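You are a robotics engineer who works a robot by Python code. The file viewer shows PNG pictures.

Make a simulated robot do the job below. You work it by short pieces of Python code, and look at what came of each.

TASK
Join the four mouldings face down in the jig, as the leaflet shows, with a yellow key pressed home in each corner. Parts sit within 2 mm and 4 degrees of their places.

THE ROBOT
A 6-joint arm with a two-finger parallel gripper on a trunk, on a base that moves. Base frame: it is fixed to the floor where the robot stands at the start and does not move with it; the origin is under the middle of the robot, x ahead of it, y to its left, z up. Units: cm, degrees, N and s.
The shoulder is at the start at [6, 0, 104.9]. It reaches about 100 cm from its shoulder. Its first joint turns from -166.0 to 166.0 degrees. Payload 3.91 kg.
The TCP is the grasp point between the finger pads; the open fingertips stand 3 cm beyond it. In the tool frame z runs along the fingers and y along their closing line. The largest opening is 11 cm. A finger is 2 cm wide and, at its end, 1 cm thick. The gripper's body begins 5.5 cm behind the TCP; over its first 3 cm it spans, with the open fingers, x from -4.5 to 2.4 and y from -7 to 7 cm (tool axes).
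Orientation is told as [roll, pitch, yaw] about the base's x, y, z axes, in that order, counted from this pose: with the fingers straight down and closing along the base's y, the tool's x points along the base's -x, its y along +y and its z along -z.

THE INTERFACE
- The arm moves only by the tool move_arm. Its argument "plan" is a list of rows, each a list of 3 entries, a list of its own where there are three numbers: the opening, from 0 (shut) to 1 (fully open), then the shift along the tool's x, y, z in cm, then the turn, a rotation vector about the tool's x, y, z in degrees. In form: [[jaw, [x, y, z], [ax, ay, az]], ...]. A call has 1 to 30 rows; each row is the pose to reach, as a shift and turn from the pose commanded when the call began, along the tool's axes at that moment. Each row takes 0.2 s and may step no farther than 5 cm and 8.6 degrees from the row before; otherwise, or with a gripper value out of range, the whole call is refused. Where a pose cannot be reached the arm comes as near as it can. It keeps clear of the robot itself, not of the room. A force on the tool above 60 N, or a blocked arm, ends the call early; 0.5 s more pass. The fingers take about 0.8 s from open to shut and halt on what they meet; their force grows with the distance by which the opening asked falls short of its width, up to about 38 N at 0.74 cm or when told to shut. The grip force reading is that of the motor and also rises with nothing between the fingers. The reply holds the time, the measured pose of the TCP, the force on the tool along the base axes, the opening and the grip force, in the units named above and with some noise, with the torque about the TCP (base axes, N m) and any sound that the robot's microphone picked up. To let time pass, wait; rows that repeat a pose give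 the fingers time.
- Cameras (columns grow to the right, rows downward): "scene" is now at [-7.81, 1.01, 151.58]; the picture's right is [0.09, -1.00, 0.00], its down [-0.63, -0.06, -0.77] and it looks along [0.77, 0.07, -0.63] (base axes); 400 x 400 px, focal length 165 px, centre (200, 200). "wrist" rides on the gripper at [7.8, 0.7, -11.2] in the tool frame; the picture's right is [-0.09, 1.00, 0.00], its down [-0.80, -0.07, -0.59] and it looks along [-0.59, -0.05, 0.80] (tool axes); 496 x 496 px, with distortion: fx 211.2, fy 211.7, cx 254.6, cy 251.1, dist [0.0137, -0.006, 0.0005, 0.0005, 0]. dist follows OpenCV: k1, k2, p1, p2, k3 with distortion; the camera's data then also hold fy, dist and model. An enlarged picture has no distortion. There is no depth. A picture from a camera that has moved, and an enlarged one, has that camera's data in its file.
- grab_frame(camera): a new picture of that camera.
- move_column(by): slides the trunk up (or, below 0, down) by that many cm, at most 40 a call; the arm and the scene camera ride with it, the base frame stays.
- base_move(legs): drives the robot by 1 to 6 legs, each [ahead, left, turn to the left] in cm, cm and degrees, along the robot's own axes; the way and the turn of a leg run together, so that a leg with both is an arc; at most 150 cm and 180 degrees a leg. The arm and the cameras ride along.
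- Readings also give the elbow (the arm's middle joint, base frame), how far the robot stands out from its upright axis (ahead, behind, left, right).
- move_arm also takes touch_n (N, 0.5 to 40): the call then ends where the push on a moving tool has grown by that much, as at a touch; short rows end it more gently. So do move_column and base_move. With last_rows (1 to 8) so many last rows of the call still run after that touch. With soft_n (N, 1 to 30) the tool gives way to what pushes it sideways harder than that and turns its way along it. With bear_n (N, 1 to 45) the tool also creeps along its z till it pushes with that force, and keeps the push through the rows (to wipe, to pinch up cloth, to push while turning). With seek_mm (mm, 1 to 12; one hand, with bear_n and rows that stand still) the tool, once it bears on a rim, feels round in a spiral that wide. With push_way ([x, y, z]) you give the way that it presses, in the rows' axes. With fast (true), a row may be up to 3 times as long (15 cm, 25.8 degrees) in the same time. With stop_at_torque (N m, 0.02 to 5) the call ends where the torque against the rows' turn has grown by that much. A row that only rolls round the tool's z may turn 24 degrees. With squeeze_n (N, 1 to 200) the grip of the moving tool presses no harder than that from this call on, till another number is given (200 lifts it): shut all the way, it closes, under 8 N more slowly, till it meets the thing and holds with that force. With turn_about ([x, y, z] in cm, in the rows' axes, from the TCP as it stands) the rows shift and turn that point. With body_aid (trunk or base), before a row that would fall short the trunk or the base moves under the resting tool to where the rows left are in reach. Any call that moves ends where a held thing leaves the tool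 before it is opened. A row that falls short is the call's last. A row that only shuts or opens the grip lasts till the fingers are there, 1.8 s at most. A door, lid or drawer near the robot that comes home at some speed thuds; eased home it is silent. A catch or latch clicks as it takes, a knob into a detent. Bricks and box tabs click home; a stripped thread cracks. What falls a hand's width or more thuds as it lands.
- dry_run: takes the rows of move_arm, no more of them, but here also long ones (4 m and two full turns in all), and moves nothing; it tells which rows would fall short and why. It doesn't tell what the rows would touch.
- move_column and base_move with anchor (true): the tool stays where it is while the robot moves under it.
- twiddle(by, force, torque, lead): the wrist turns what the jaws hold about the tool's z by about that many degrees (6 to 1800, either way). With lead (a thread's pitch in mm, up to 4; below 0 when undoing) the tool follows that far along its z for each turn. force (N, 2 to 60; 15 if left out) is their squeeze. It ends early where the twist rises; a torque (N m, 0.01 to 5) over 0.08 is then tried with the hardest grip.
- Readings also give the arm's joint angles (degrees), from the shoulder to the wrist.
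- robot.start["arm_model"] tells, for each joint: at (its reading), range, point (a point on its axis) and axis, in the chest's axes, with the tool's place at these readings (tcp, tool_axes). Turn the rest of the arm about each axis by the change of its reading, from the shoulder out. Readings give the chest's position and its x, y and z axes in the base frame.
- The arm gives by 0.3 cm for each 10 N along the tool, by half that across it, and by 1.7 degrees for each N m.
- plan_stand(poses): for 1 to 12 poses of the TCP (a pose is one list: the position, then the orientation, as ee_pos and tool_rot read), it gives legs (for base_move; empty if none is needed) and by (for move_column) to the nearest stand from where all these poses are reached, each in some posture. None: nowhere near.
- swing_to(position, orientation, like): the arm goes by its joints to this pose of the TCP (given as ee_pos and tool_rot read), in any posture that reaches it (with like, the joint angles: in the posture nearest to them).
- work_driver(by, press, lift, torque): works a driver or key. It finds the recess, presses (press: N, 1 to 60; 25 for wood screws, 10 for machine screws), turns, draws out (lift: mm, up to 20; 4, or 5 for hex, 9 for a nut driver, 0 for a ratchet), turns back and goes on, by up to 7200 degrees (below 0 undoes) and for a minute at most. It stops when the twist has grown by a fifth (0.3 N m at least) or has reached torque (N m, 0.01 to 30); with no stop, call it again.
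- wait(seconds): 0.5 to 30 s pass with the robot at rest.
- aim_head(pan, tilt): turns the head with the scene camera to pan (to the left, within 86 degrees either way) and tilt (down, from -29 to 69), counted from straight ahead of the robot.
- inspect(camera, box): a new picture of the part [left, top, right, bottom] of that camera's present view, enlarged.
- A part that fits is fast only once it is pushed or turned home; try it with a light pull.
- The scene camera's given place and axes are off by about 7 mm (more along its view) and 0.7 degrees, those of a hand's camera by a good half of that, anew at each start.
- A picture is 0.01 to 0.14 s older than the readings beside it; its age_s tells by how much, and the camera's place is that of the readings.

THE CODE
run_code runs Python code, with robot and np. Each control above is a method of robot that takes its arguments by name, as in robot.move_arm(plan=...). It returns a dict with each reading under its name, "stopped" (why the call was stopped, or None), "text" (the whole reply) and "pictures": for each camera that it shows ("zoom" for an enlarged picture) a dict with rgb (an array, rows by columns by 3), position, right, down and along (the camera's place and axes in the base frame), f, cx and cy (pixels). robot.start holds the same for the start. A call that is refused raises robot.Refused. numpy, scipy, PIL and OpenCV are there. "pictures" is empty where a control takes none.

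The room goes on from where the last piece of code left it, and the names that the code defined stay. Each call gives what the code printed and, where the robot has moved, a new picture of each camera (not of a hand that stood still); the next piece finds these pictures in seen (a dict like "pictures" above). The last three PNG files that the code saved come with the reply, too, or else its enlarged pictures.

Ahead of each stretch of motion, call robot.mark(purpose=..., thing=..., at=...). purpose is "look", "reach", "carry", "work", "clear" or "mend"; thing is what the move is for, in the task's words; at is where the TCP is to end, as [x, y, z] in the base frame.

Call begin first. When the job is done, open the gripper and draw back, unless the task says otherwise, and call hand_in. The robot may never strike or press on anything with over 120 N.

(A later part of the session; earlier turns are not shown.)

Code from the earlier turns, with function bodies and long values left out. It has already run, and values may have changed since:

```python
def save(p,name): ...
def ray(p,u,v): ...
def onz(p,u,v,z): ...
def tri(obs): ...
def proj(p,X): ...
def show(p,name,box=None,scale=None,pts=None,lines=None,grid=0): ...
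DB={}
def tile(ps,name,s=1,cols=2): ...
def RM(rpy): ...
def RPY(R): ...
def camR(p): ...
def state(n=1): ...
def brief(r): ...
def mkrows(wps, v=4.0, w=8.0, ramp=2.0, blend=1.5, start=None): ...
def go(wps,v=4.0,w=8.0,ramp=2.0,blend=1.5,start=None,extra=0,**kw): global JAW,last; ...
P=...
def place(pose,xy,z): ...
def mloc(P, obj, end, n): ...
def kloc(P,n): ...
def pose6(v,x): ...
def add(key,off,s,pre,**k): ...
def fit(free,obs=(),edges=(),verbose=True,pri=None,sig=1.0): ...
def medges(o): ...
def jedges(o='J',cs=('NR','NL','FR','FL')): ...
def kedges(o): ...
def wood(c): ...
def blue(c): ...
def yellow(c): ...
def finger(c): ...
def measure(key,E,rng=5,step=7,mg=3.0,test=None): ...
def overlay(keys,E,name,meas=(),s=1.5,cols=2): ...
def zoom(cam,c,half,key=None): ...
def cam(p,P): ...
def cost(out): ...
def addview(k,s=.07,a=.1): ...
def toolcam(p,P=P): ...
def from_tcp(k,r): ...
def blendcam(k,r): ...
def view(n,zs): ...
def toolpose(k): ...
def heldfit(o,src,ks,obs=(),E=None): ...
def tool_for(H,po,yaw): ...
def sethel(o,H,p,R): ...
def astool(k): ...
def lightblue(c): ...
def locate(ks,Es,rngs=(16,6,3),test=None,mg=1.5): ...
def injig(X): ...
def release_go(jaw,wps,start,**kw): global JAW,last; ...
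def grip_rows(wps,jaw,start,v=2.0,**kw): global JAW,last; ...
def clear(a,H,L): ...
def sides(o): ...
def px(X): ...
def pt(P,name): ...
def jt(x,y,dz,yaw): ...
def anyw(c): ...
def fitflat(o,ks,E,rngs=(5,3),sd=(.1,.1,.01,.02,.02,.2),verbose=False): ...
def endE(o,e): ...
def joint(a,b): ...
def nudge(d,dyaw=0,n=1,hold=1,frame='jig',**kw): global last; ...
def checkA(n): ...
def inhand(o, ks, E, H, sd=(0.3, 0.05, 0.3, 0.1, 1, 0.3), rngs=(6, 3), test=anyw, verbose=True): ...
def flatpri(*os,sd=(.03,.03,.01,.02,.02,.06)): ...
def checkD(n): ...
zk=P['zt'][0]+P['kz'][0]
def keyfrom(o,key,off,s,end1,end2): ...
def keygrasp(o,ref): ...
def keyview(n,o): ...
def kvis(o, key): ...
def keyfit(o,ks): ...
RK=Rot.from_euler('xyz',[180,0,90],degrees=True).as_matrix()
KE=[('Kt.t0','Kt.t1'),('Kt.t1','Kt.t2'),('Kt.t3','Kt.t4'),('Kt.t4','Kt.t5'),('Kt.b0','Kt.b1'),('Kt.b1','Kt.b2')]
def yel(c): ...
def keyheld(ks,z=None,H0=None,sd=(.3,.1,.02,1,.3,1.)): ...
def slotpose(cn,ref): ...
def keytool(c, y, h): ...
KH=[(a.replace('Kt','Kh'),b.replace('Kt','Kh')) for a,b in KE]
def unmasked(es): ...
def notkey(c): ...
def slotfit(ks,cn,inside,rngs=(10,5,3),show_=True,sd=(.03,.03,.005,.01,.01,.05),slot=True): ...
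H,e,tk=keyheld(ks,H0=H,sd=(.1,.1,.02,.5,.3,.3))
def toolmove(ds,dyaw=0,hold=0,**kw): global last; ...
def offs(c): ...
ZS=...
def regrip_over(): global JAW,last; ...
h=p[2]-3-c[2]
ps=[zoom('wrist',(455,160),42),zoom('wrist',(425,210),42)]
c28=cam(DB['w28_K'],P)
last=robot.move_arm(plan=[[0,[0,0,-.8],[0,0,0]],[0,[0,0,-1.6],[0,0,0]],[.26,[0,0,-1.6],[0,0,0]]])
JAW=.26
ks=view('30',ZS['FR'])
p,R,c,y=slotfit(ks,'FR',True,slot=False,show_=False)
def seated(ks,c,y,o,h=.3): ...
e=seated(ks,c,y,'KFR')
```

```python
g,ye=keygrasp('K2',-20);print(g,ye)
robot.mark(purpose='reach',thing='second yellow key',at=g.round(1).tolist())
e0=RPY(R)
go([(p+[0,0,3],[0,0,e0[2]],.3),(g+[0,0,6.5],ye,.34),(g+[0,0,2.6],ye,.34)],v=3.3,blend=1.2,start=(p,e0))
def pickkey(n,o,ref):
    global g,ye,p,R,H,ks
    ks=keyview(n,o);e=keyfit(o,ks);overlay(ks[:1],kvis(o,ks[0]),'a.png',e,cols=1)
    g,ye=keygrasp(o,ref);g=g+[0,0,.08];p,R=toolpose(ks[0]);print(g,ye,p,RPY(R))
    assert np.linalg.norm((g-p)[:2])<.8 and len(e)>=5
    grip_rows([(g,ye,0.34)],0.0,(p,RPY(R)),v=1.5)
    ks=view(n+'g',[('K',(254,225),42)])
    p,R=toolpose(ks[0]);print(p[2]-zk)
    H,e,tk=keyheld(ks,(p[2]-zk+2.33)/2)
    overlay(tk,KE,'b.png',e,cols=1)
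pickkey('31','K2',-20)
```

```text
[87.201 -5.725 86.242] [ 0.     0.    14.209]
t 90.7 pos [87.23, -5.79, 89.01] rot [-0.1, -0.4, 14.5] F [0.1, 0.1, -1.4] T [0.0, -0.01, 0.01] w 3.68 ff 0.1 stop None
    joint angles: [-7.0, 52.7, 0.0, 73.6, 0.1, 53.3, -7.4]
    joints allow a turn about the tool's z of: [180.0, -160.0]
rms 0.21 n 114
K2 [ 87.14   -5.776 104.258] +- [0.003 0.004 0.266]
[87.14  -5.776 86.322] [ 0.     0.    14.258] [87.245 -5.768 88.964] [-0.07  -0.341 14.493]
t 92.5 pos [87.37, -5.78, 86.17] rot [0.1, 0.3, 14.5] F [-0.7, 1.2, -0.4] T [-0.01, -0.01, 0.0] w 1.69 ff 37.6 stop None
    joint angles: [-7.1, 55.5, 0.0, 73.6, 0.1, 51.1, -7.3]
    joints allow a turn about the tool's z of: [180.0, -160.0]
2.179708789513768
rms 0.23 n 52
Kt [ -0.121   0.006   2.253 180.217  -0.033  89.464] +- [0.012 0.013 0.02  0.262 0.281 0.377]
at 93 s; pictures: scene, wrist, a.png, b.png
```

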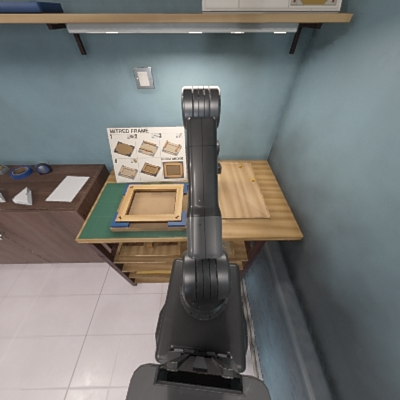

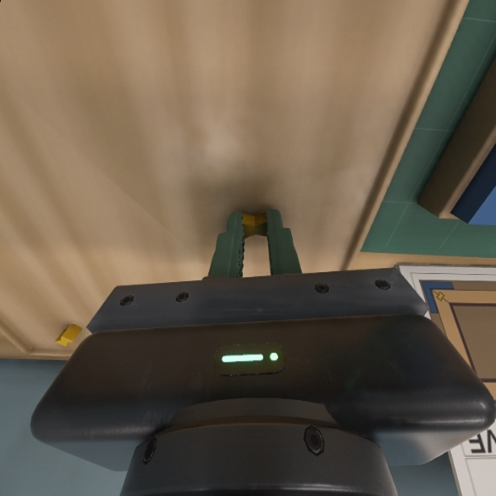

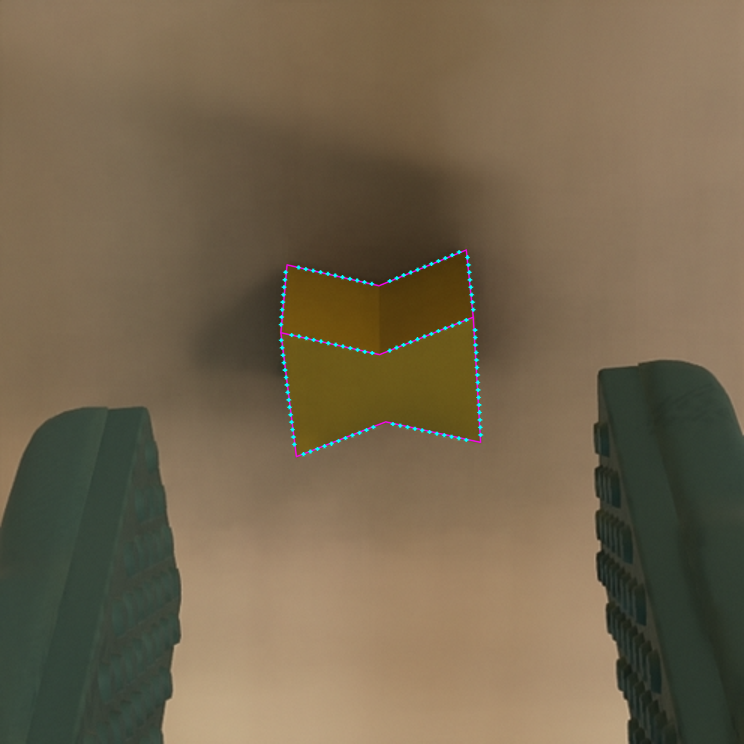

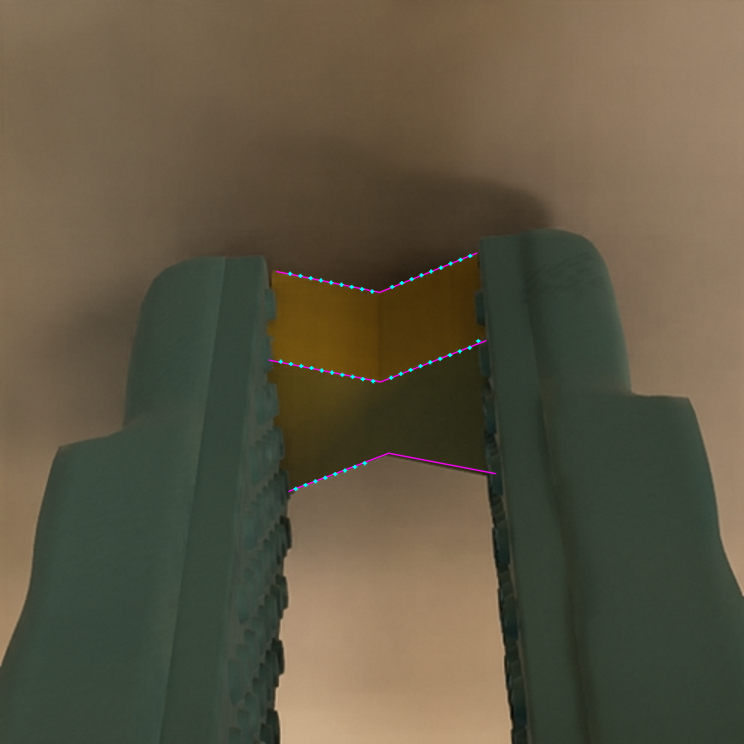

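```python
def carrykey(n,cn,ref,via=None,inside=False,zs=None):
    global p,R,c,y,H,ks
    c,y=slotpose(cn,ref);tp,te=keytool(c,y,0.55);te=np.array([0,0,y])
    robot.mark(purpose='carry',thing='yellow key',at=tp.round(1).tolist())
    wps=[(g+[0,0,7.5],ye,0)]+(via or [])+[(tp+[0,0,4.5],te,0),(tp,te,0)]
    rows,a=mkrows(wps,v=3.6,blend=1.2,start=(g,ye));t=robot.dry_run(plan=rows)['text'];assert 'every' in t and len(rows)<=30,(t,len(rows))
    go(wps,v=3.6,blend=1.2,start=(g,ye))
    ks=view(n,zs)
    H,e,tk=keyheld(ks,H0=(H[0],RK),sd=(.1,.1,.02,.5,.3,.3))
    p,R,c,y=slotfit(ks,cn,inside)
ZS['out']=[('K',(254,215),42),('L',(190,250),50),('R',(315,235),50),('W',(254,215),80)]
carrykey('32','NL',-39,zs=ZS['out'])
```

```text
D2.r B2.l shear 0.001 gap 0.012 dz -0.008
t 97.1 pos [56.43, 34.81, 91.29] rot [-0.2, 0.1, -39.3] F [0.5, -0.5, 0.3] T [-0.03, 0.0, 0.01] w 1.69 ff 38.1 stop None
    joint angles: [-64.3, 42.7, 0.0, 89.7, 0.2, 47.5, 103.5]
    joints allow a turn about the tool's z of: [70.0, -270.0]
rms 0.17 n 44
Kt [ -0.122  -0.014   2.252 180.218  -0.012  90.001] +- [0.012 0.016 0.02  0.24  0.279 0.282]
tool [56.363 34.883 91.219] [ -0.096   0.103 -39.238] view [-0.016  0.044 -0.067  0.01   0.012 -0.003] n 18 bad []
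D2.r B2.l shear -0.002 gap 0.015 dz -0.000
key bottom - slot: tool x 0.048 y 0.201 height 0.494 yaw -0.14 tilt [0.321 0.108]
at 97 s; pictures: scene, wrist, a.png
```

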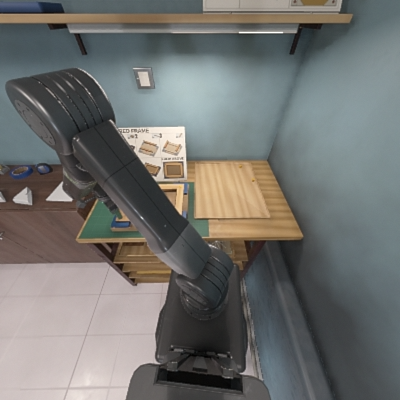

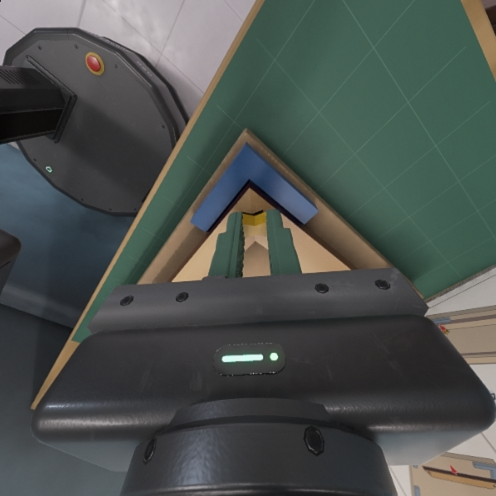

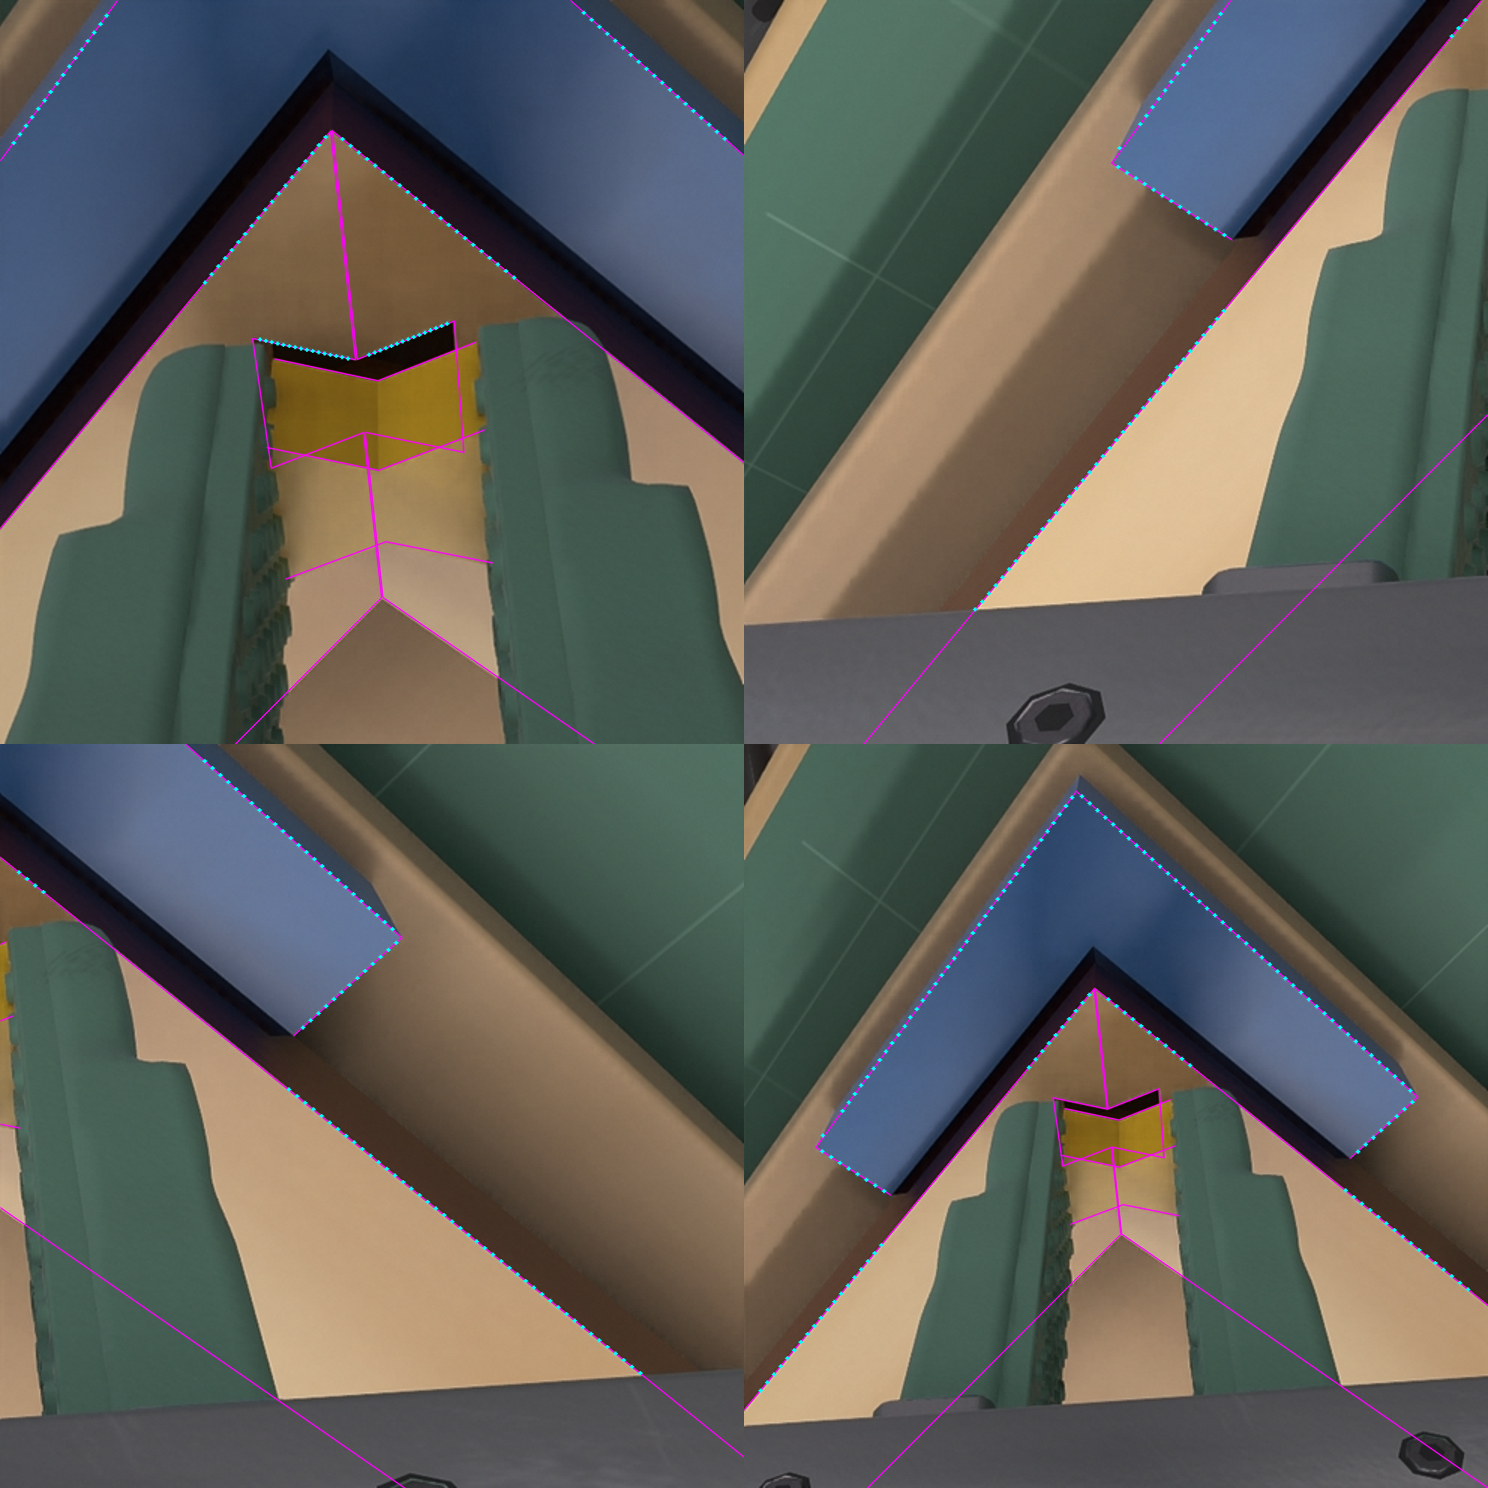

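```python
def finekey(n,cn,inside,zs,h=.2):
    global p,R,c,y,ks
    d=offs(c)
    toolmove([[d[0],d[1],(d[2]-h)*.5],[d[0],d[1],d[2]-h]])
    ks=view(n,zs);p,R,c,y=slotfit(ks,cn,inside);return offs(c)
def insertkey(n,cn,inside,zs):
    global p,R,c,y,ks
    d=offs(c)
    toolmove([[d[0],d[1],z] for z in np.linspace(.08,d[2]+.52,5)],touch_n=10)
    ks=view(n,zs);p,R,c,y=slotfit(ks,cn,inside,slot=False,show_=False)
    overlay(ks[:1],KH[:4],'b.png',s=2,cols=1)
robot.mark(purpose='work',thing='yellow key',at=(c+[0,0,3.3]).round(1).tolist())
d=finekey('33','NL',False,ZS['out'])
if np.linalg.norm(d[:2])<.08: insertkey('34','NL',False,ZS['out'])
```

```text
t 97.8 pos [56.26, 34.63, 90.95] rot [-0.2, 0.1, -39.3] F [0.7, -0.1, 0.1] T [0.03, 0.01, -0.01] w 1.69 ff 37.9 stop None
    joint angles: [-64.3, 42.8, 0.0, 90.1, 0.2, 47.0, 103.5]
    joints allow a turn about the tool's z of: [70.0, -270.0]
tool [56.279 34.767 90.969] [ -0.109   0.112 -39.24 ] view [ 0.017  0.084  0.022  0.024 -0.019 -0.024] n 18 bad []
D2.r B2.l shear -0.003 gap 0.014 dz -0.000
key bottom - slot: tool x 0.040 y 0.057 height 0.244 yaw -0.15 tilt [0.33  0.121]
t 99.2 pos [56.15, 34.46, 90.21] rot [-0.2, 0.0, -39.3] F [1.9, -0.9, -0.6] T [-0.04, -0.07, 0.0] w 1.69 ff 38.0 stop None
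    joint angles: [-64.3, 43.5, 0.0, 90.4, 0.1, 46.0, 103.6]
    joints allow a turn about the tool's z of: [70.0, -270.0]
tool [56.304 34.648 90.249] [ -0.102  -0.011 -39.242] view [ 0.151  0.147  0.036  0.021 -0.031  0.02 ] n 16 bad []
D2.r B2.l shear -0.004 gap 0.018 dz -0.000
key bottom - slot: tool x -0.065 y -0.020 height -0.476 yaw -0.15 tilt [0.207 0.114]
at 99 s; pictures: scene, wrist, a.png, b.png
```

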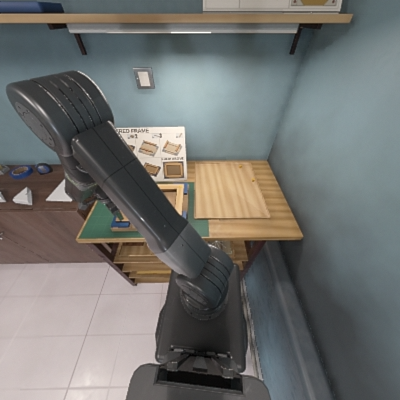

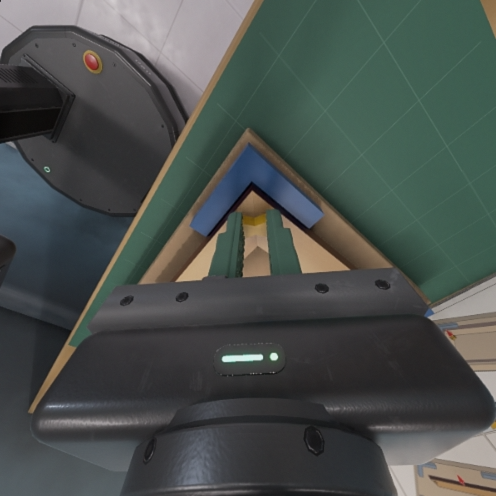

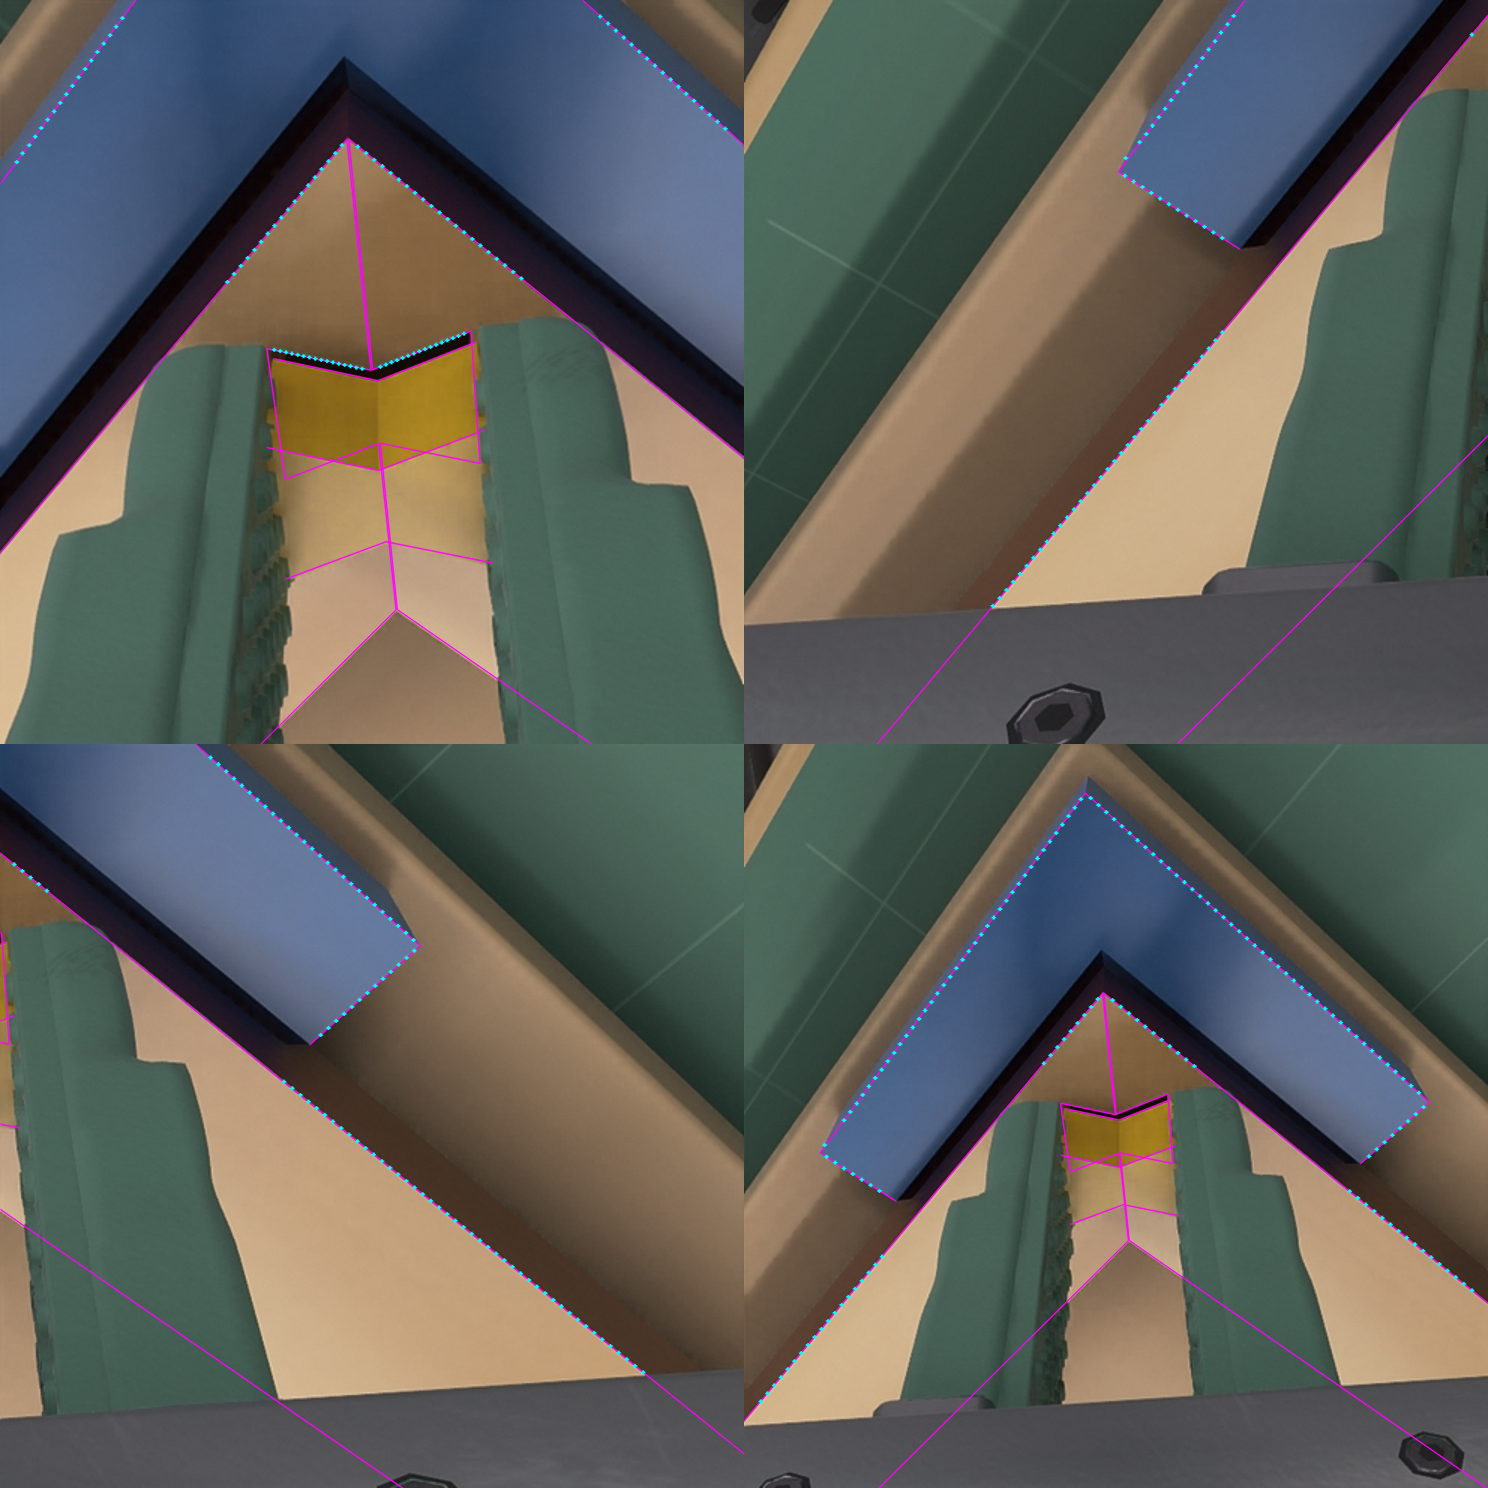

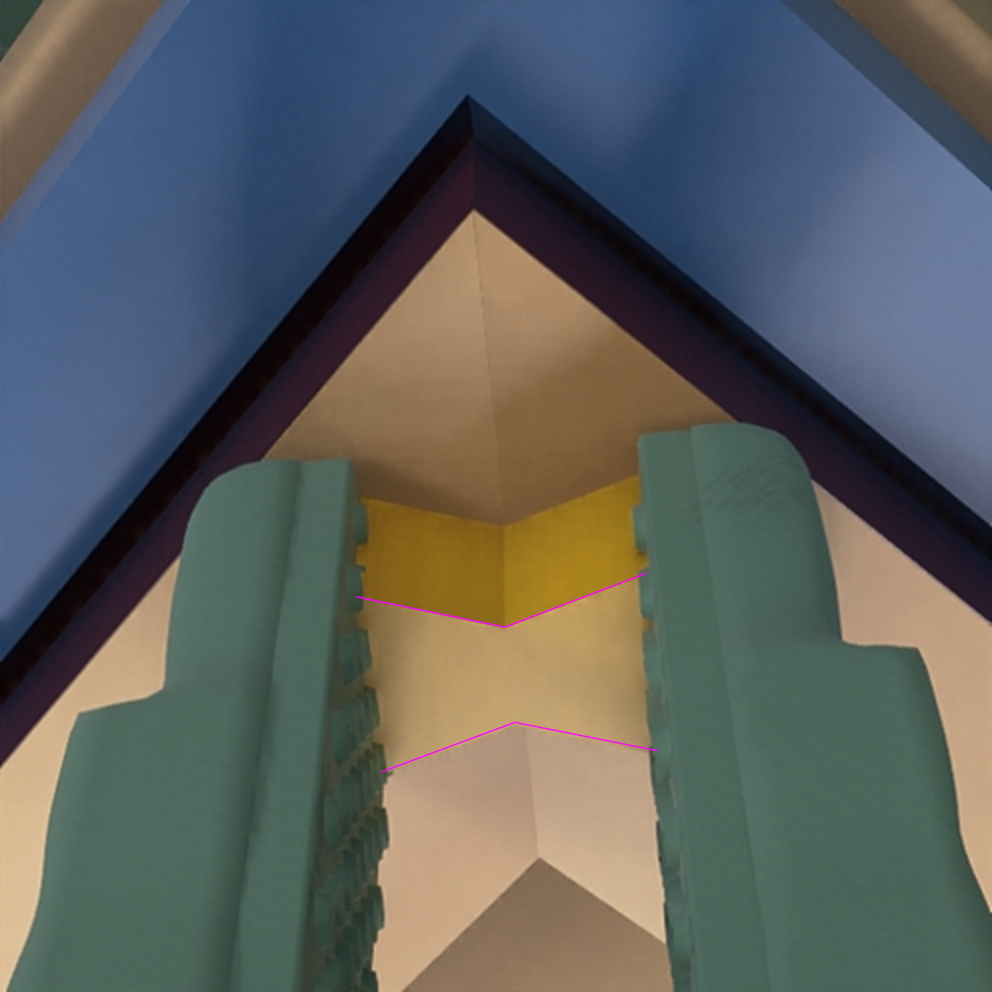

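```python
def presskey(n,cn,inside,zs):
    global last,JAW,p,R,c,y,ks
    regrip_over()
    assert last['gripper_width']<.3 and np.linalg.norm(last['contact_force'])<4
    ks=view(n,zs);p,R,c,y=slotfit(ks,cn,inside,slot=False,show_=False);overlay(ks[:1],[],'a.png',cols=1)
    h=p[2]-3-c[2];print('h',h)
    toolmove([[0,0,z] for z in [.4,.85]+list(np.linspace(h-.45,h+.95,7))],hold=2)
    ks=view(n+'p',zs);p,R,c,y=slotfit(ks,cn,inside,slot=False,show_=False);print('tips above wood',p[2]-3-c[2])
presskey('35','NL',False,ZS['out'])
ps=[zoom('wrist',(454,400),42),zoom('wrist',(454,340),42)];tile(ps,'b.png',1.5,2)
```

```text
t 101.3 pos [56.22, 34.62, 91.55] rot [-0.1, 0.2, -39.3] F [-0.1, 0.1, -0.6] T [0.0, 0.04, 0.0] w 0.0 ff 29.5 stop None
    joint angles: [-64.2, 42.2, 0.0, 90.2, 0.3, 47.5, 103.4]
    joints allow a turn about the tool's z of: [70.0, -270.0]
tool [56.269 34.658 91.508] [ -0.009   0.209 -39.218] view [ 0.028  0.015 -0.069  0.027  0.019  0.008] n 18 bad [(('w35_R', 'D2.l.inn', 'D2.r.inn'), np.float64(-0.6))]
D2.r B2.l shear -0.005 gap 0.016 dz 0.001
key bottom - slot: tool x -0.015 y -0.029 height 0.782 yaw -0.12 tilt [0.428 0.021]
h 1.6339316550233036
t 103.6 pos [56.1, 34.43, 90.3] rot [0.2, -0.1, -39.2] F [-2.3, -4.8, 31.6] T [-0.23, 0.04, -0.05] w 0.0 ff 29.2 stop None
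    mean force: [-2.4, -4.92, 31.95]
    joint angles: [-64.4, 43.8, 0.0, 90.3, 0.0, 45.8, 103.7]
    joints allow a turn about the tool's z of: [70.0, -270.0]
    heard: snap
tool [56.151 34.638 90.256] [  0.211  -0.057 -39.186] view [ 0.05   0.142 -0.037  0.014  0.002 -0.002] n 16 bad []
D2.r B2.l shear -0.010 gap 0.017 dz -0.000
key bottom - slot: tool x 0.045 y -0.106 height -0.469 yaw -0.09 tilt [ 0.161 -0.199]
tips above wood 0.38265280656767686
at 104 s; pictures: scene, wrist, a.png, b.png
```

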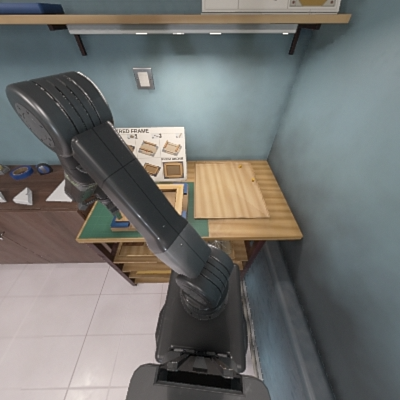

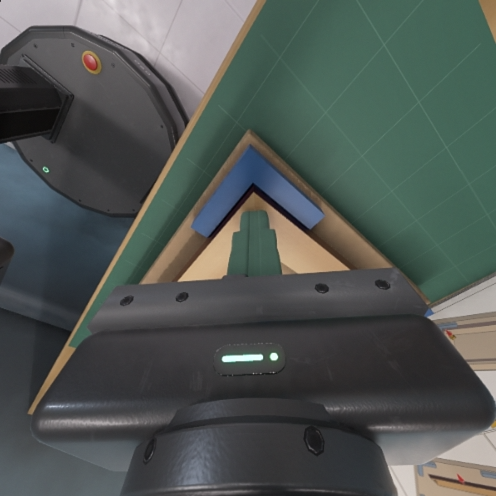

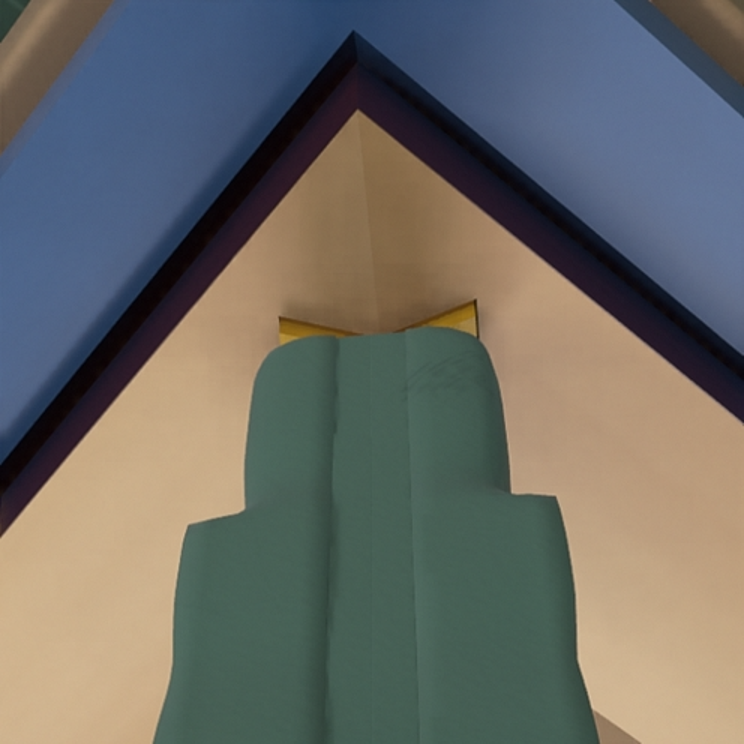

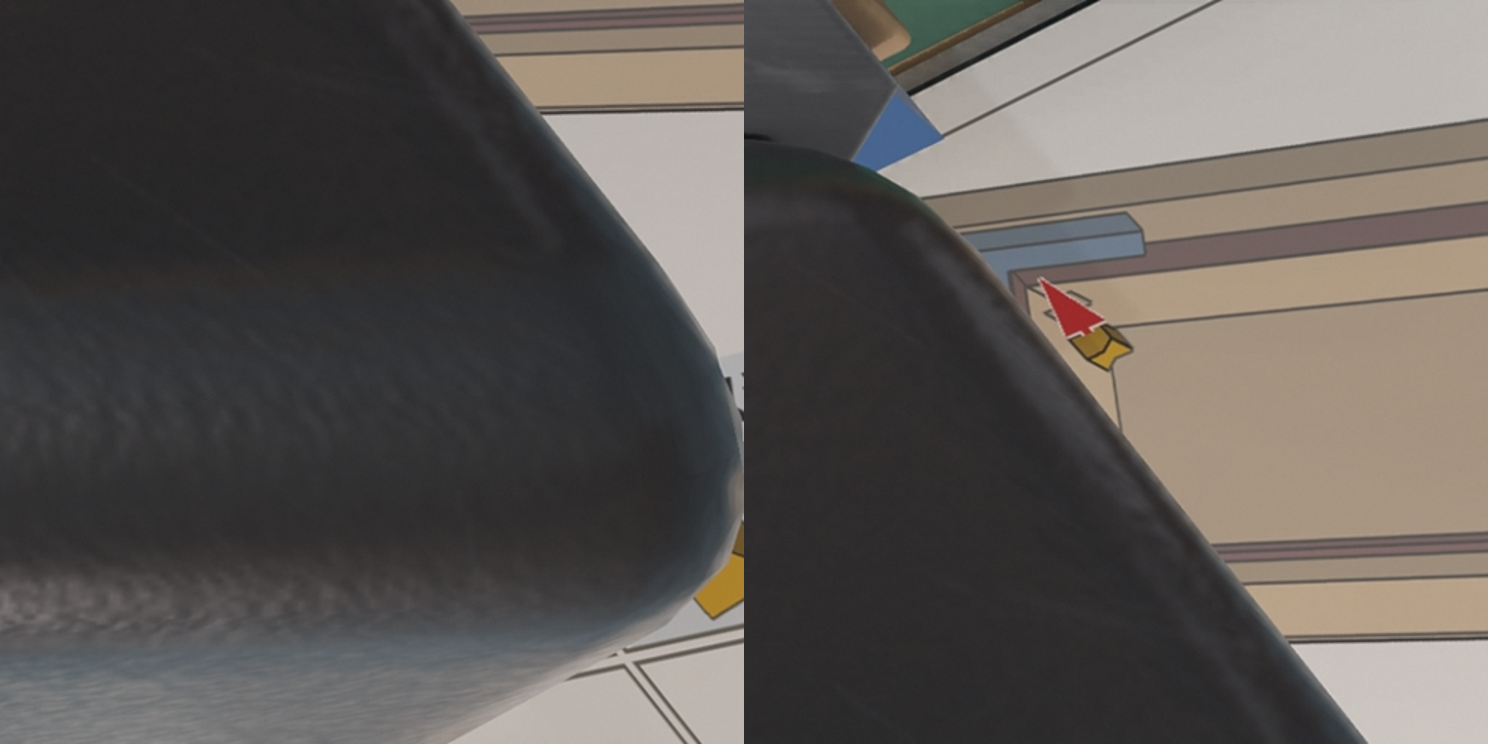

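```python
cs=cam(DB['s2'],P);p2,R2=toolpose('w2_Br')
for z in (116,119,122): print(R2.T@(onz(cs,259.5,131,z)-p2))
cs=cam(DB['s1'],P);p1,R1=toolpose('w1_NR')
box=[[p1+R1@np.array([x,y_,z]) for x,y_ in [(-4.5,-7),(-4.5,7),(2.4,7),(2.4,-7),(-4.5,-7)]] for z in (-5.5,-8.5,-13)]
z1=DB['s1_leaf'];show(cam(z1,P),'a.png',lines=box)
show(cs,'b.png',box=[40,60,160,180],lines=box)
c2=cam(DB['s2'],P);print([injig(onz(c2,u,v,82)) for u,v in [(268,160),(303,236)]],injig(place(P['K3'],(0,0),zk)))
```

```text
[12.556 -6.172 -9.93 ]
[ 10.148  -0.038 -12.903]
[  7.739   6.096 -15.875]
[array([ 40.998, -72.284,  -2.513]), array([-18.451, -71.227,  -2.513])] [ 19.045 -56.277  -0.522]
at 104 s; pictures: a.png, b.png
```

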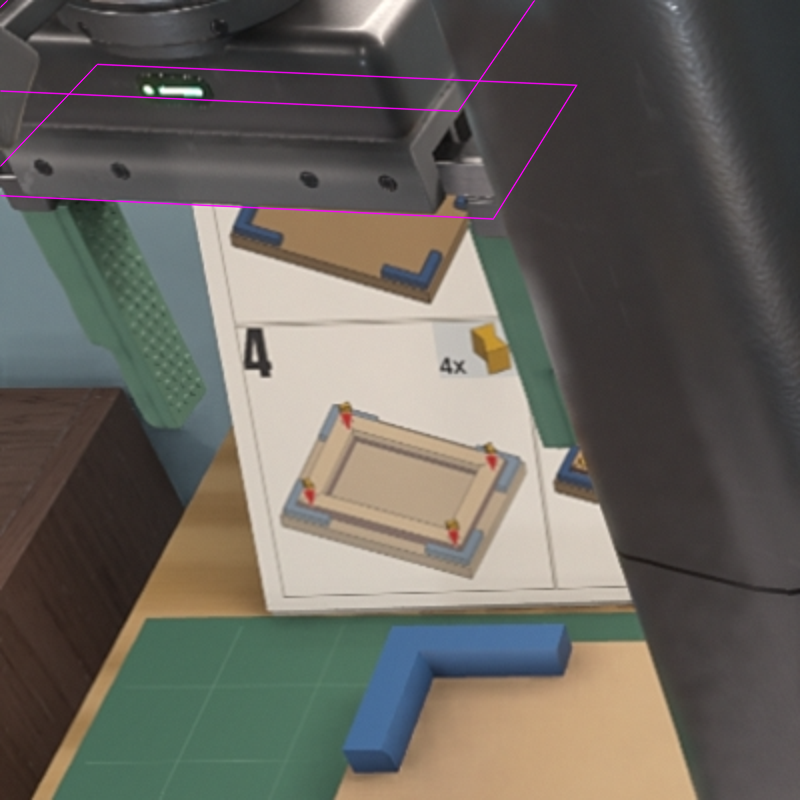

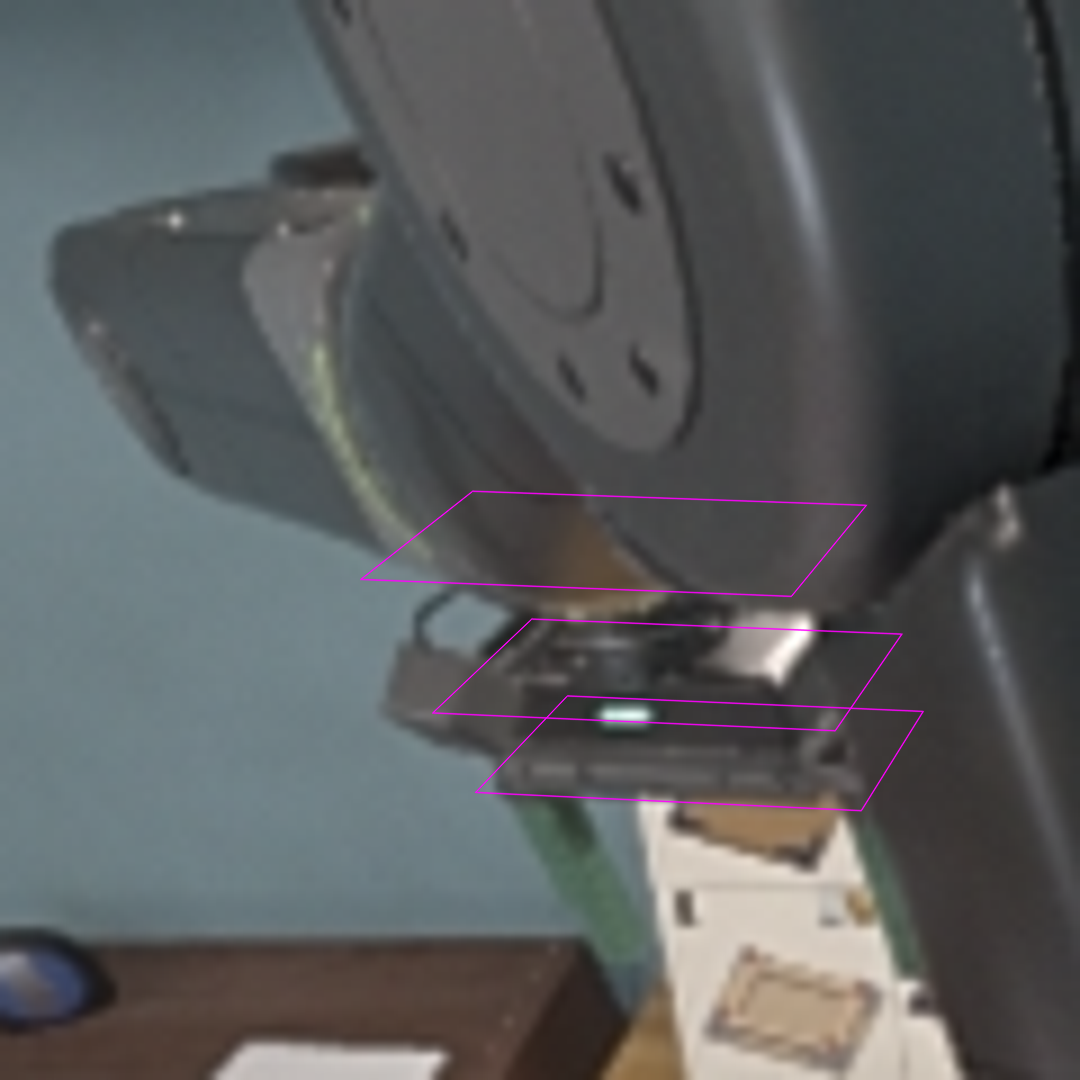

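```python
g,ye=keygrasp('K3',60);print(g,ye)
robot.mark(purpose='reach',thing='third yellow key',at=g.round(1).tolist())
pc,Rc_=toolpose('w35_K');e0=RPY(Rc_);p0=pc+Rc_@np.array([0,0,1.634+.95])
wps=[(p+[0,0,4.5],[0,0,e0[2]],0),(g+[0,0,7],ye,.34),(g+[0,0,2.6],ye,.34)]
rows,a=mkrows(wps,v=4.0,blend=1.1,start=(p0,e0));t=robot.dry_run(plan=rows)['text'];print(len(rows),a[:4]);assert 'every' in t and len(rows)<=30,t
go(wps,v=4.0,blend=1.1,start=(p0,e0))
ks=keyview('36','K3');overlay(ks[:1],kedges('K3'),'a.png',cols=1)
ps=[zoom('scene',c_,14,'s36_'+k) for k,c_ in dict(FL=(135,191),FR=(178,190),NL=(124,218),NR=(176,217)).items()];tile(ps,'b.png',1.6,2)
```

```text
[ 92.642 -31.537  86.242] [ 0.     0.    88.249]
24 [[ 56.243  34.659  89.899  -0.008   0.174 -39.218   0.   ]
 [ 56.33   34.399  92.534  -0.003   0.08  -38.739   0.001]
 [ 57.292  32.583  94.329  -0.001   0.014 -35.257   0.011]
 [ 58.984  29.499  94.639   0.      0.    -29.32    0.026]]
t 109.6 pos [92.74, -31.59, 88.82] rot [0.0, -0.1, 88.2] F [0.7, -0.1, 0.2] T [0.0, -0.02, 0.01] w 3.69 ff 0.0 stop None
    joint angles: [16.2, 63.9, 0.0, 49.3, 0.0, 66.6, -104.3]
    joints allow a turn about the tool's z of: [270.0, -60.0]
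at 110 s; pictures: scene, wrist, a.png, b.png
```

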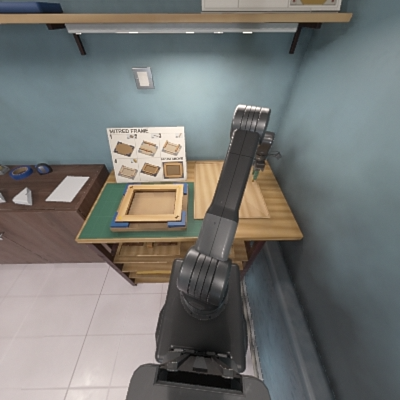

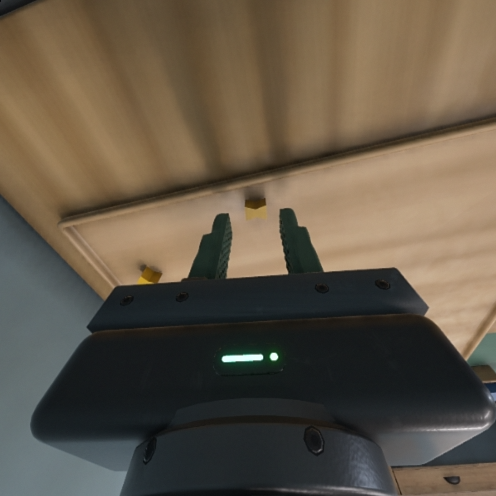

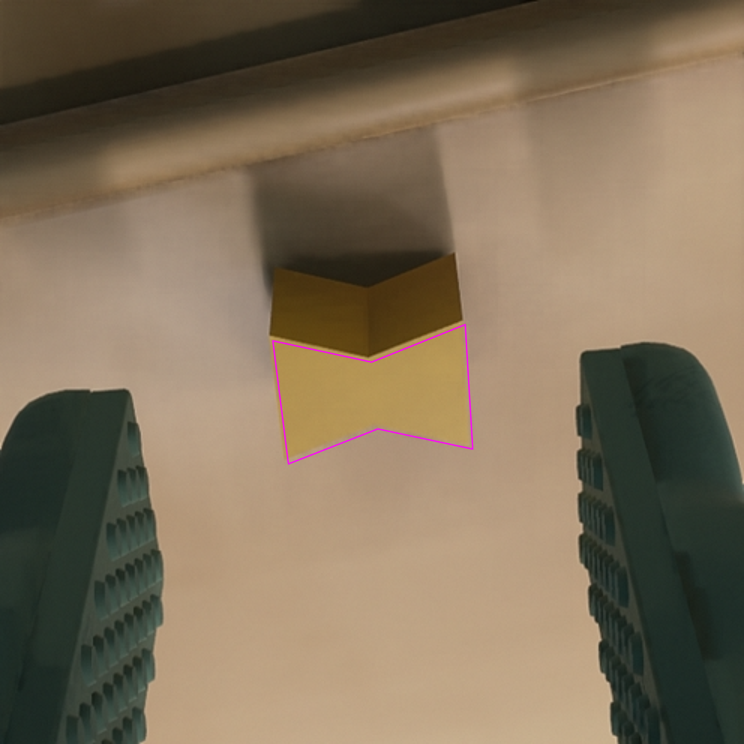

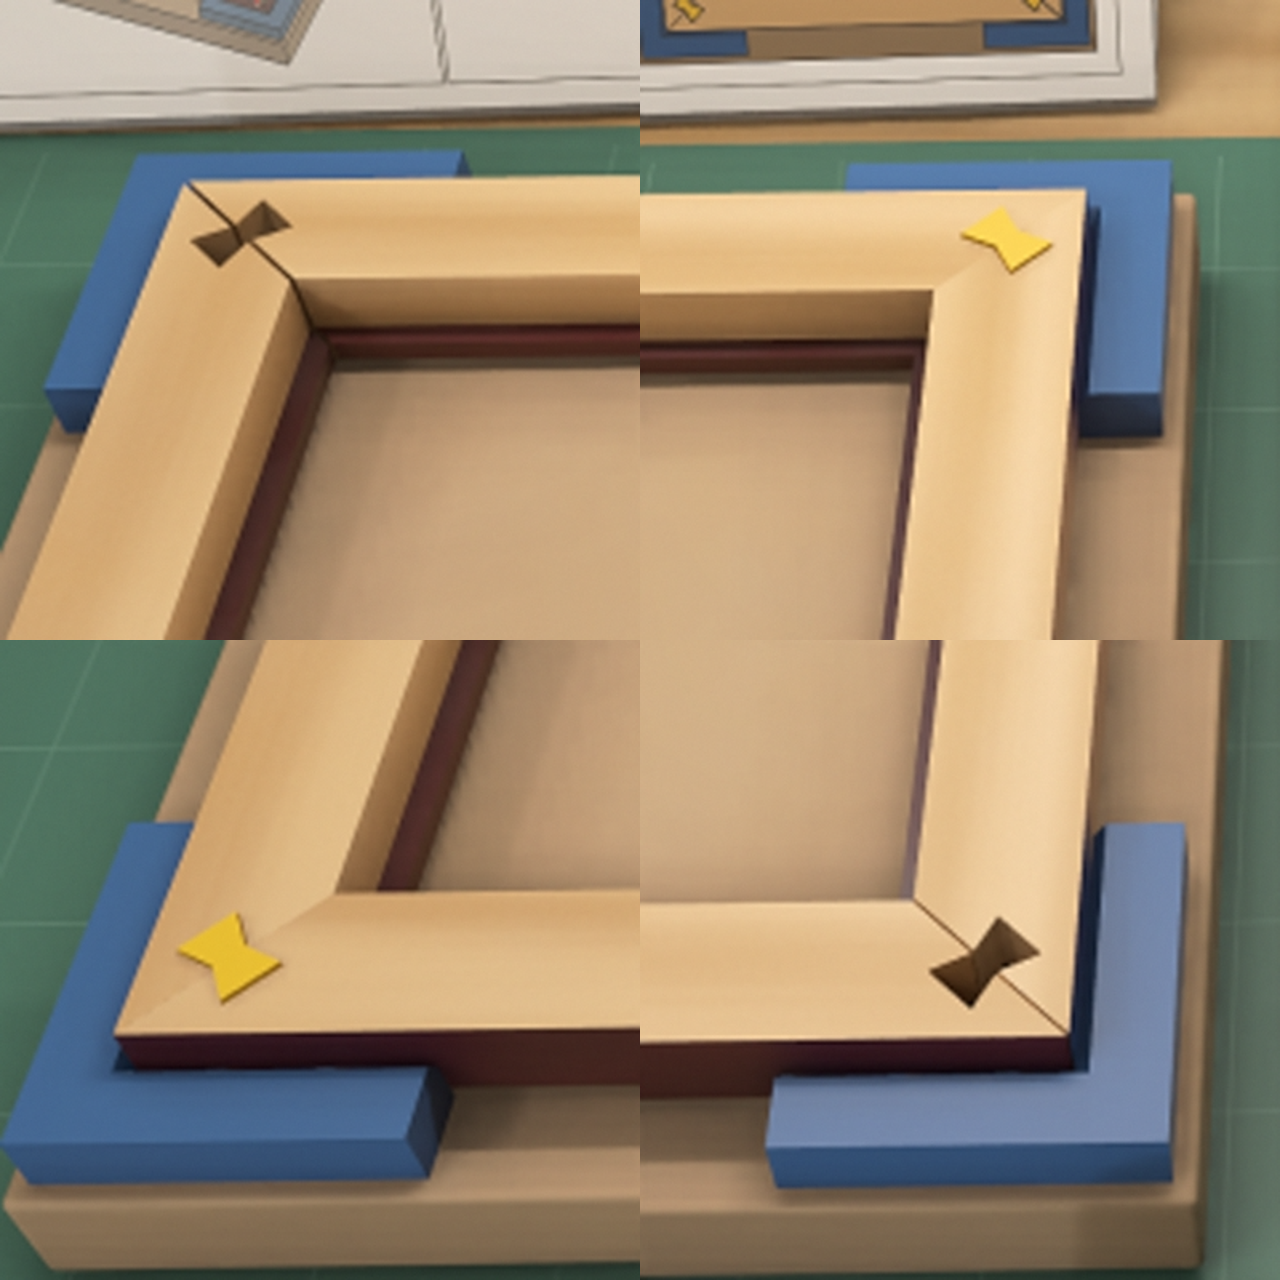

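```python
pickkey('37','K3',60)
assert 1.55<last['gripper_width']<1.85
carrykey('38','NR',51,zs=ZS['out'])
```

```text
rms 0.15 n 94
K3 [ 92.667 -31.587  -1.986] +- [0.004 0.004 0.316]
[ 92.667 -31.587  86.322] [ 0.     0.    88.014] [ 92.737 -31.607  88.814] [-0.025 -0.055 88.264]
t 111.4 pos [92.62, -31.56, 86.3] rot [0.1, -0.2, 88.2] F [-0.3, -0.4, 0.5] T [0.02, 0.0, 0.04] w 1.68 ff 38.4 stop None
    joint angles: [16.2, 65.7, 0.0, 49.8, 0.0, 64.3, -104.4]
    joints allow a turn about the tool's z of: [270.0, -60.0]
2.3226763655245577
rms 0.05 n 43
Kt [  0.027  -0.004   2.326 180.073  -0.005  90.151] +- [0.012 0.023 0.02  0.258 0.281 0.639]
A2.l B2.r shear 0.030 gap 0.075 dz 0.002
t 116.4 pos [59.12, 8.29, 91.32] rot [-0.1, -0.1, 51.1] F [0.1, -0.3, 0.2] T [-0.03, -0.03, 0.01] w 1.68 ff 38.5 stop None
    joint angles: [-37.6, 29.5, 0.0, 117.4, -0.1, 32.9, -13.2]
    joints allow a turn about the tool's z of: [180.0, -160.0]
rms 0.09 n 43
Kt [  0.023  -0.      2.326 180.176   0.002  90.025] +- [0.012 0.016 0.02  0.237 0.278 0.283]
tool [59.109  8.322 91.321] [-0.102 -0.164 51.052] view [-0.002  0.04   0.003 -0.009  0.013 -0.008] n 19 bad []
A2.l B2.r shear 0.018 gap 0.084 dz -0.001
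key bottom - slot: tool x 0.015 y -0.017 height 0.522 yaw 0.19 tilt [0.011 0.1  ]
at 116 s; pictures: scene, wrist, b.png, a.png
```

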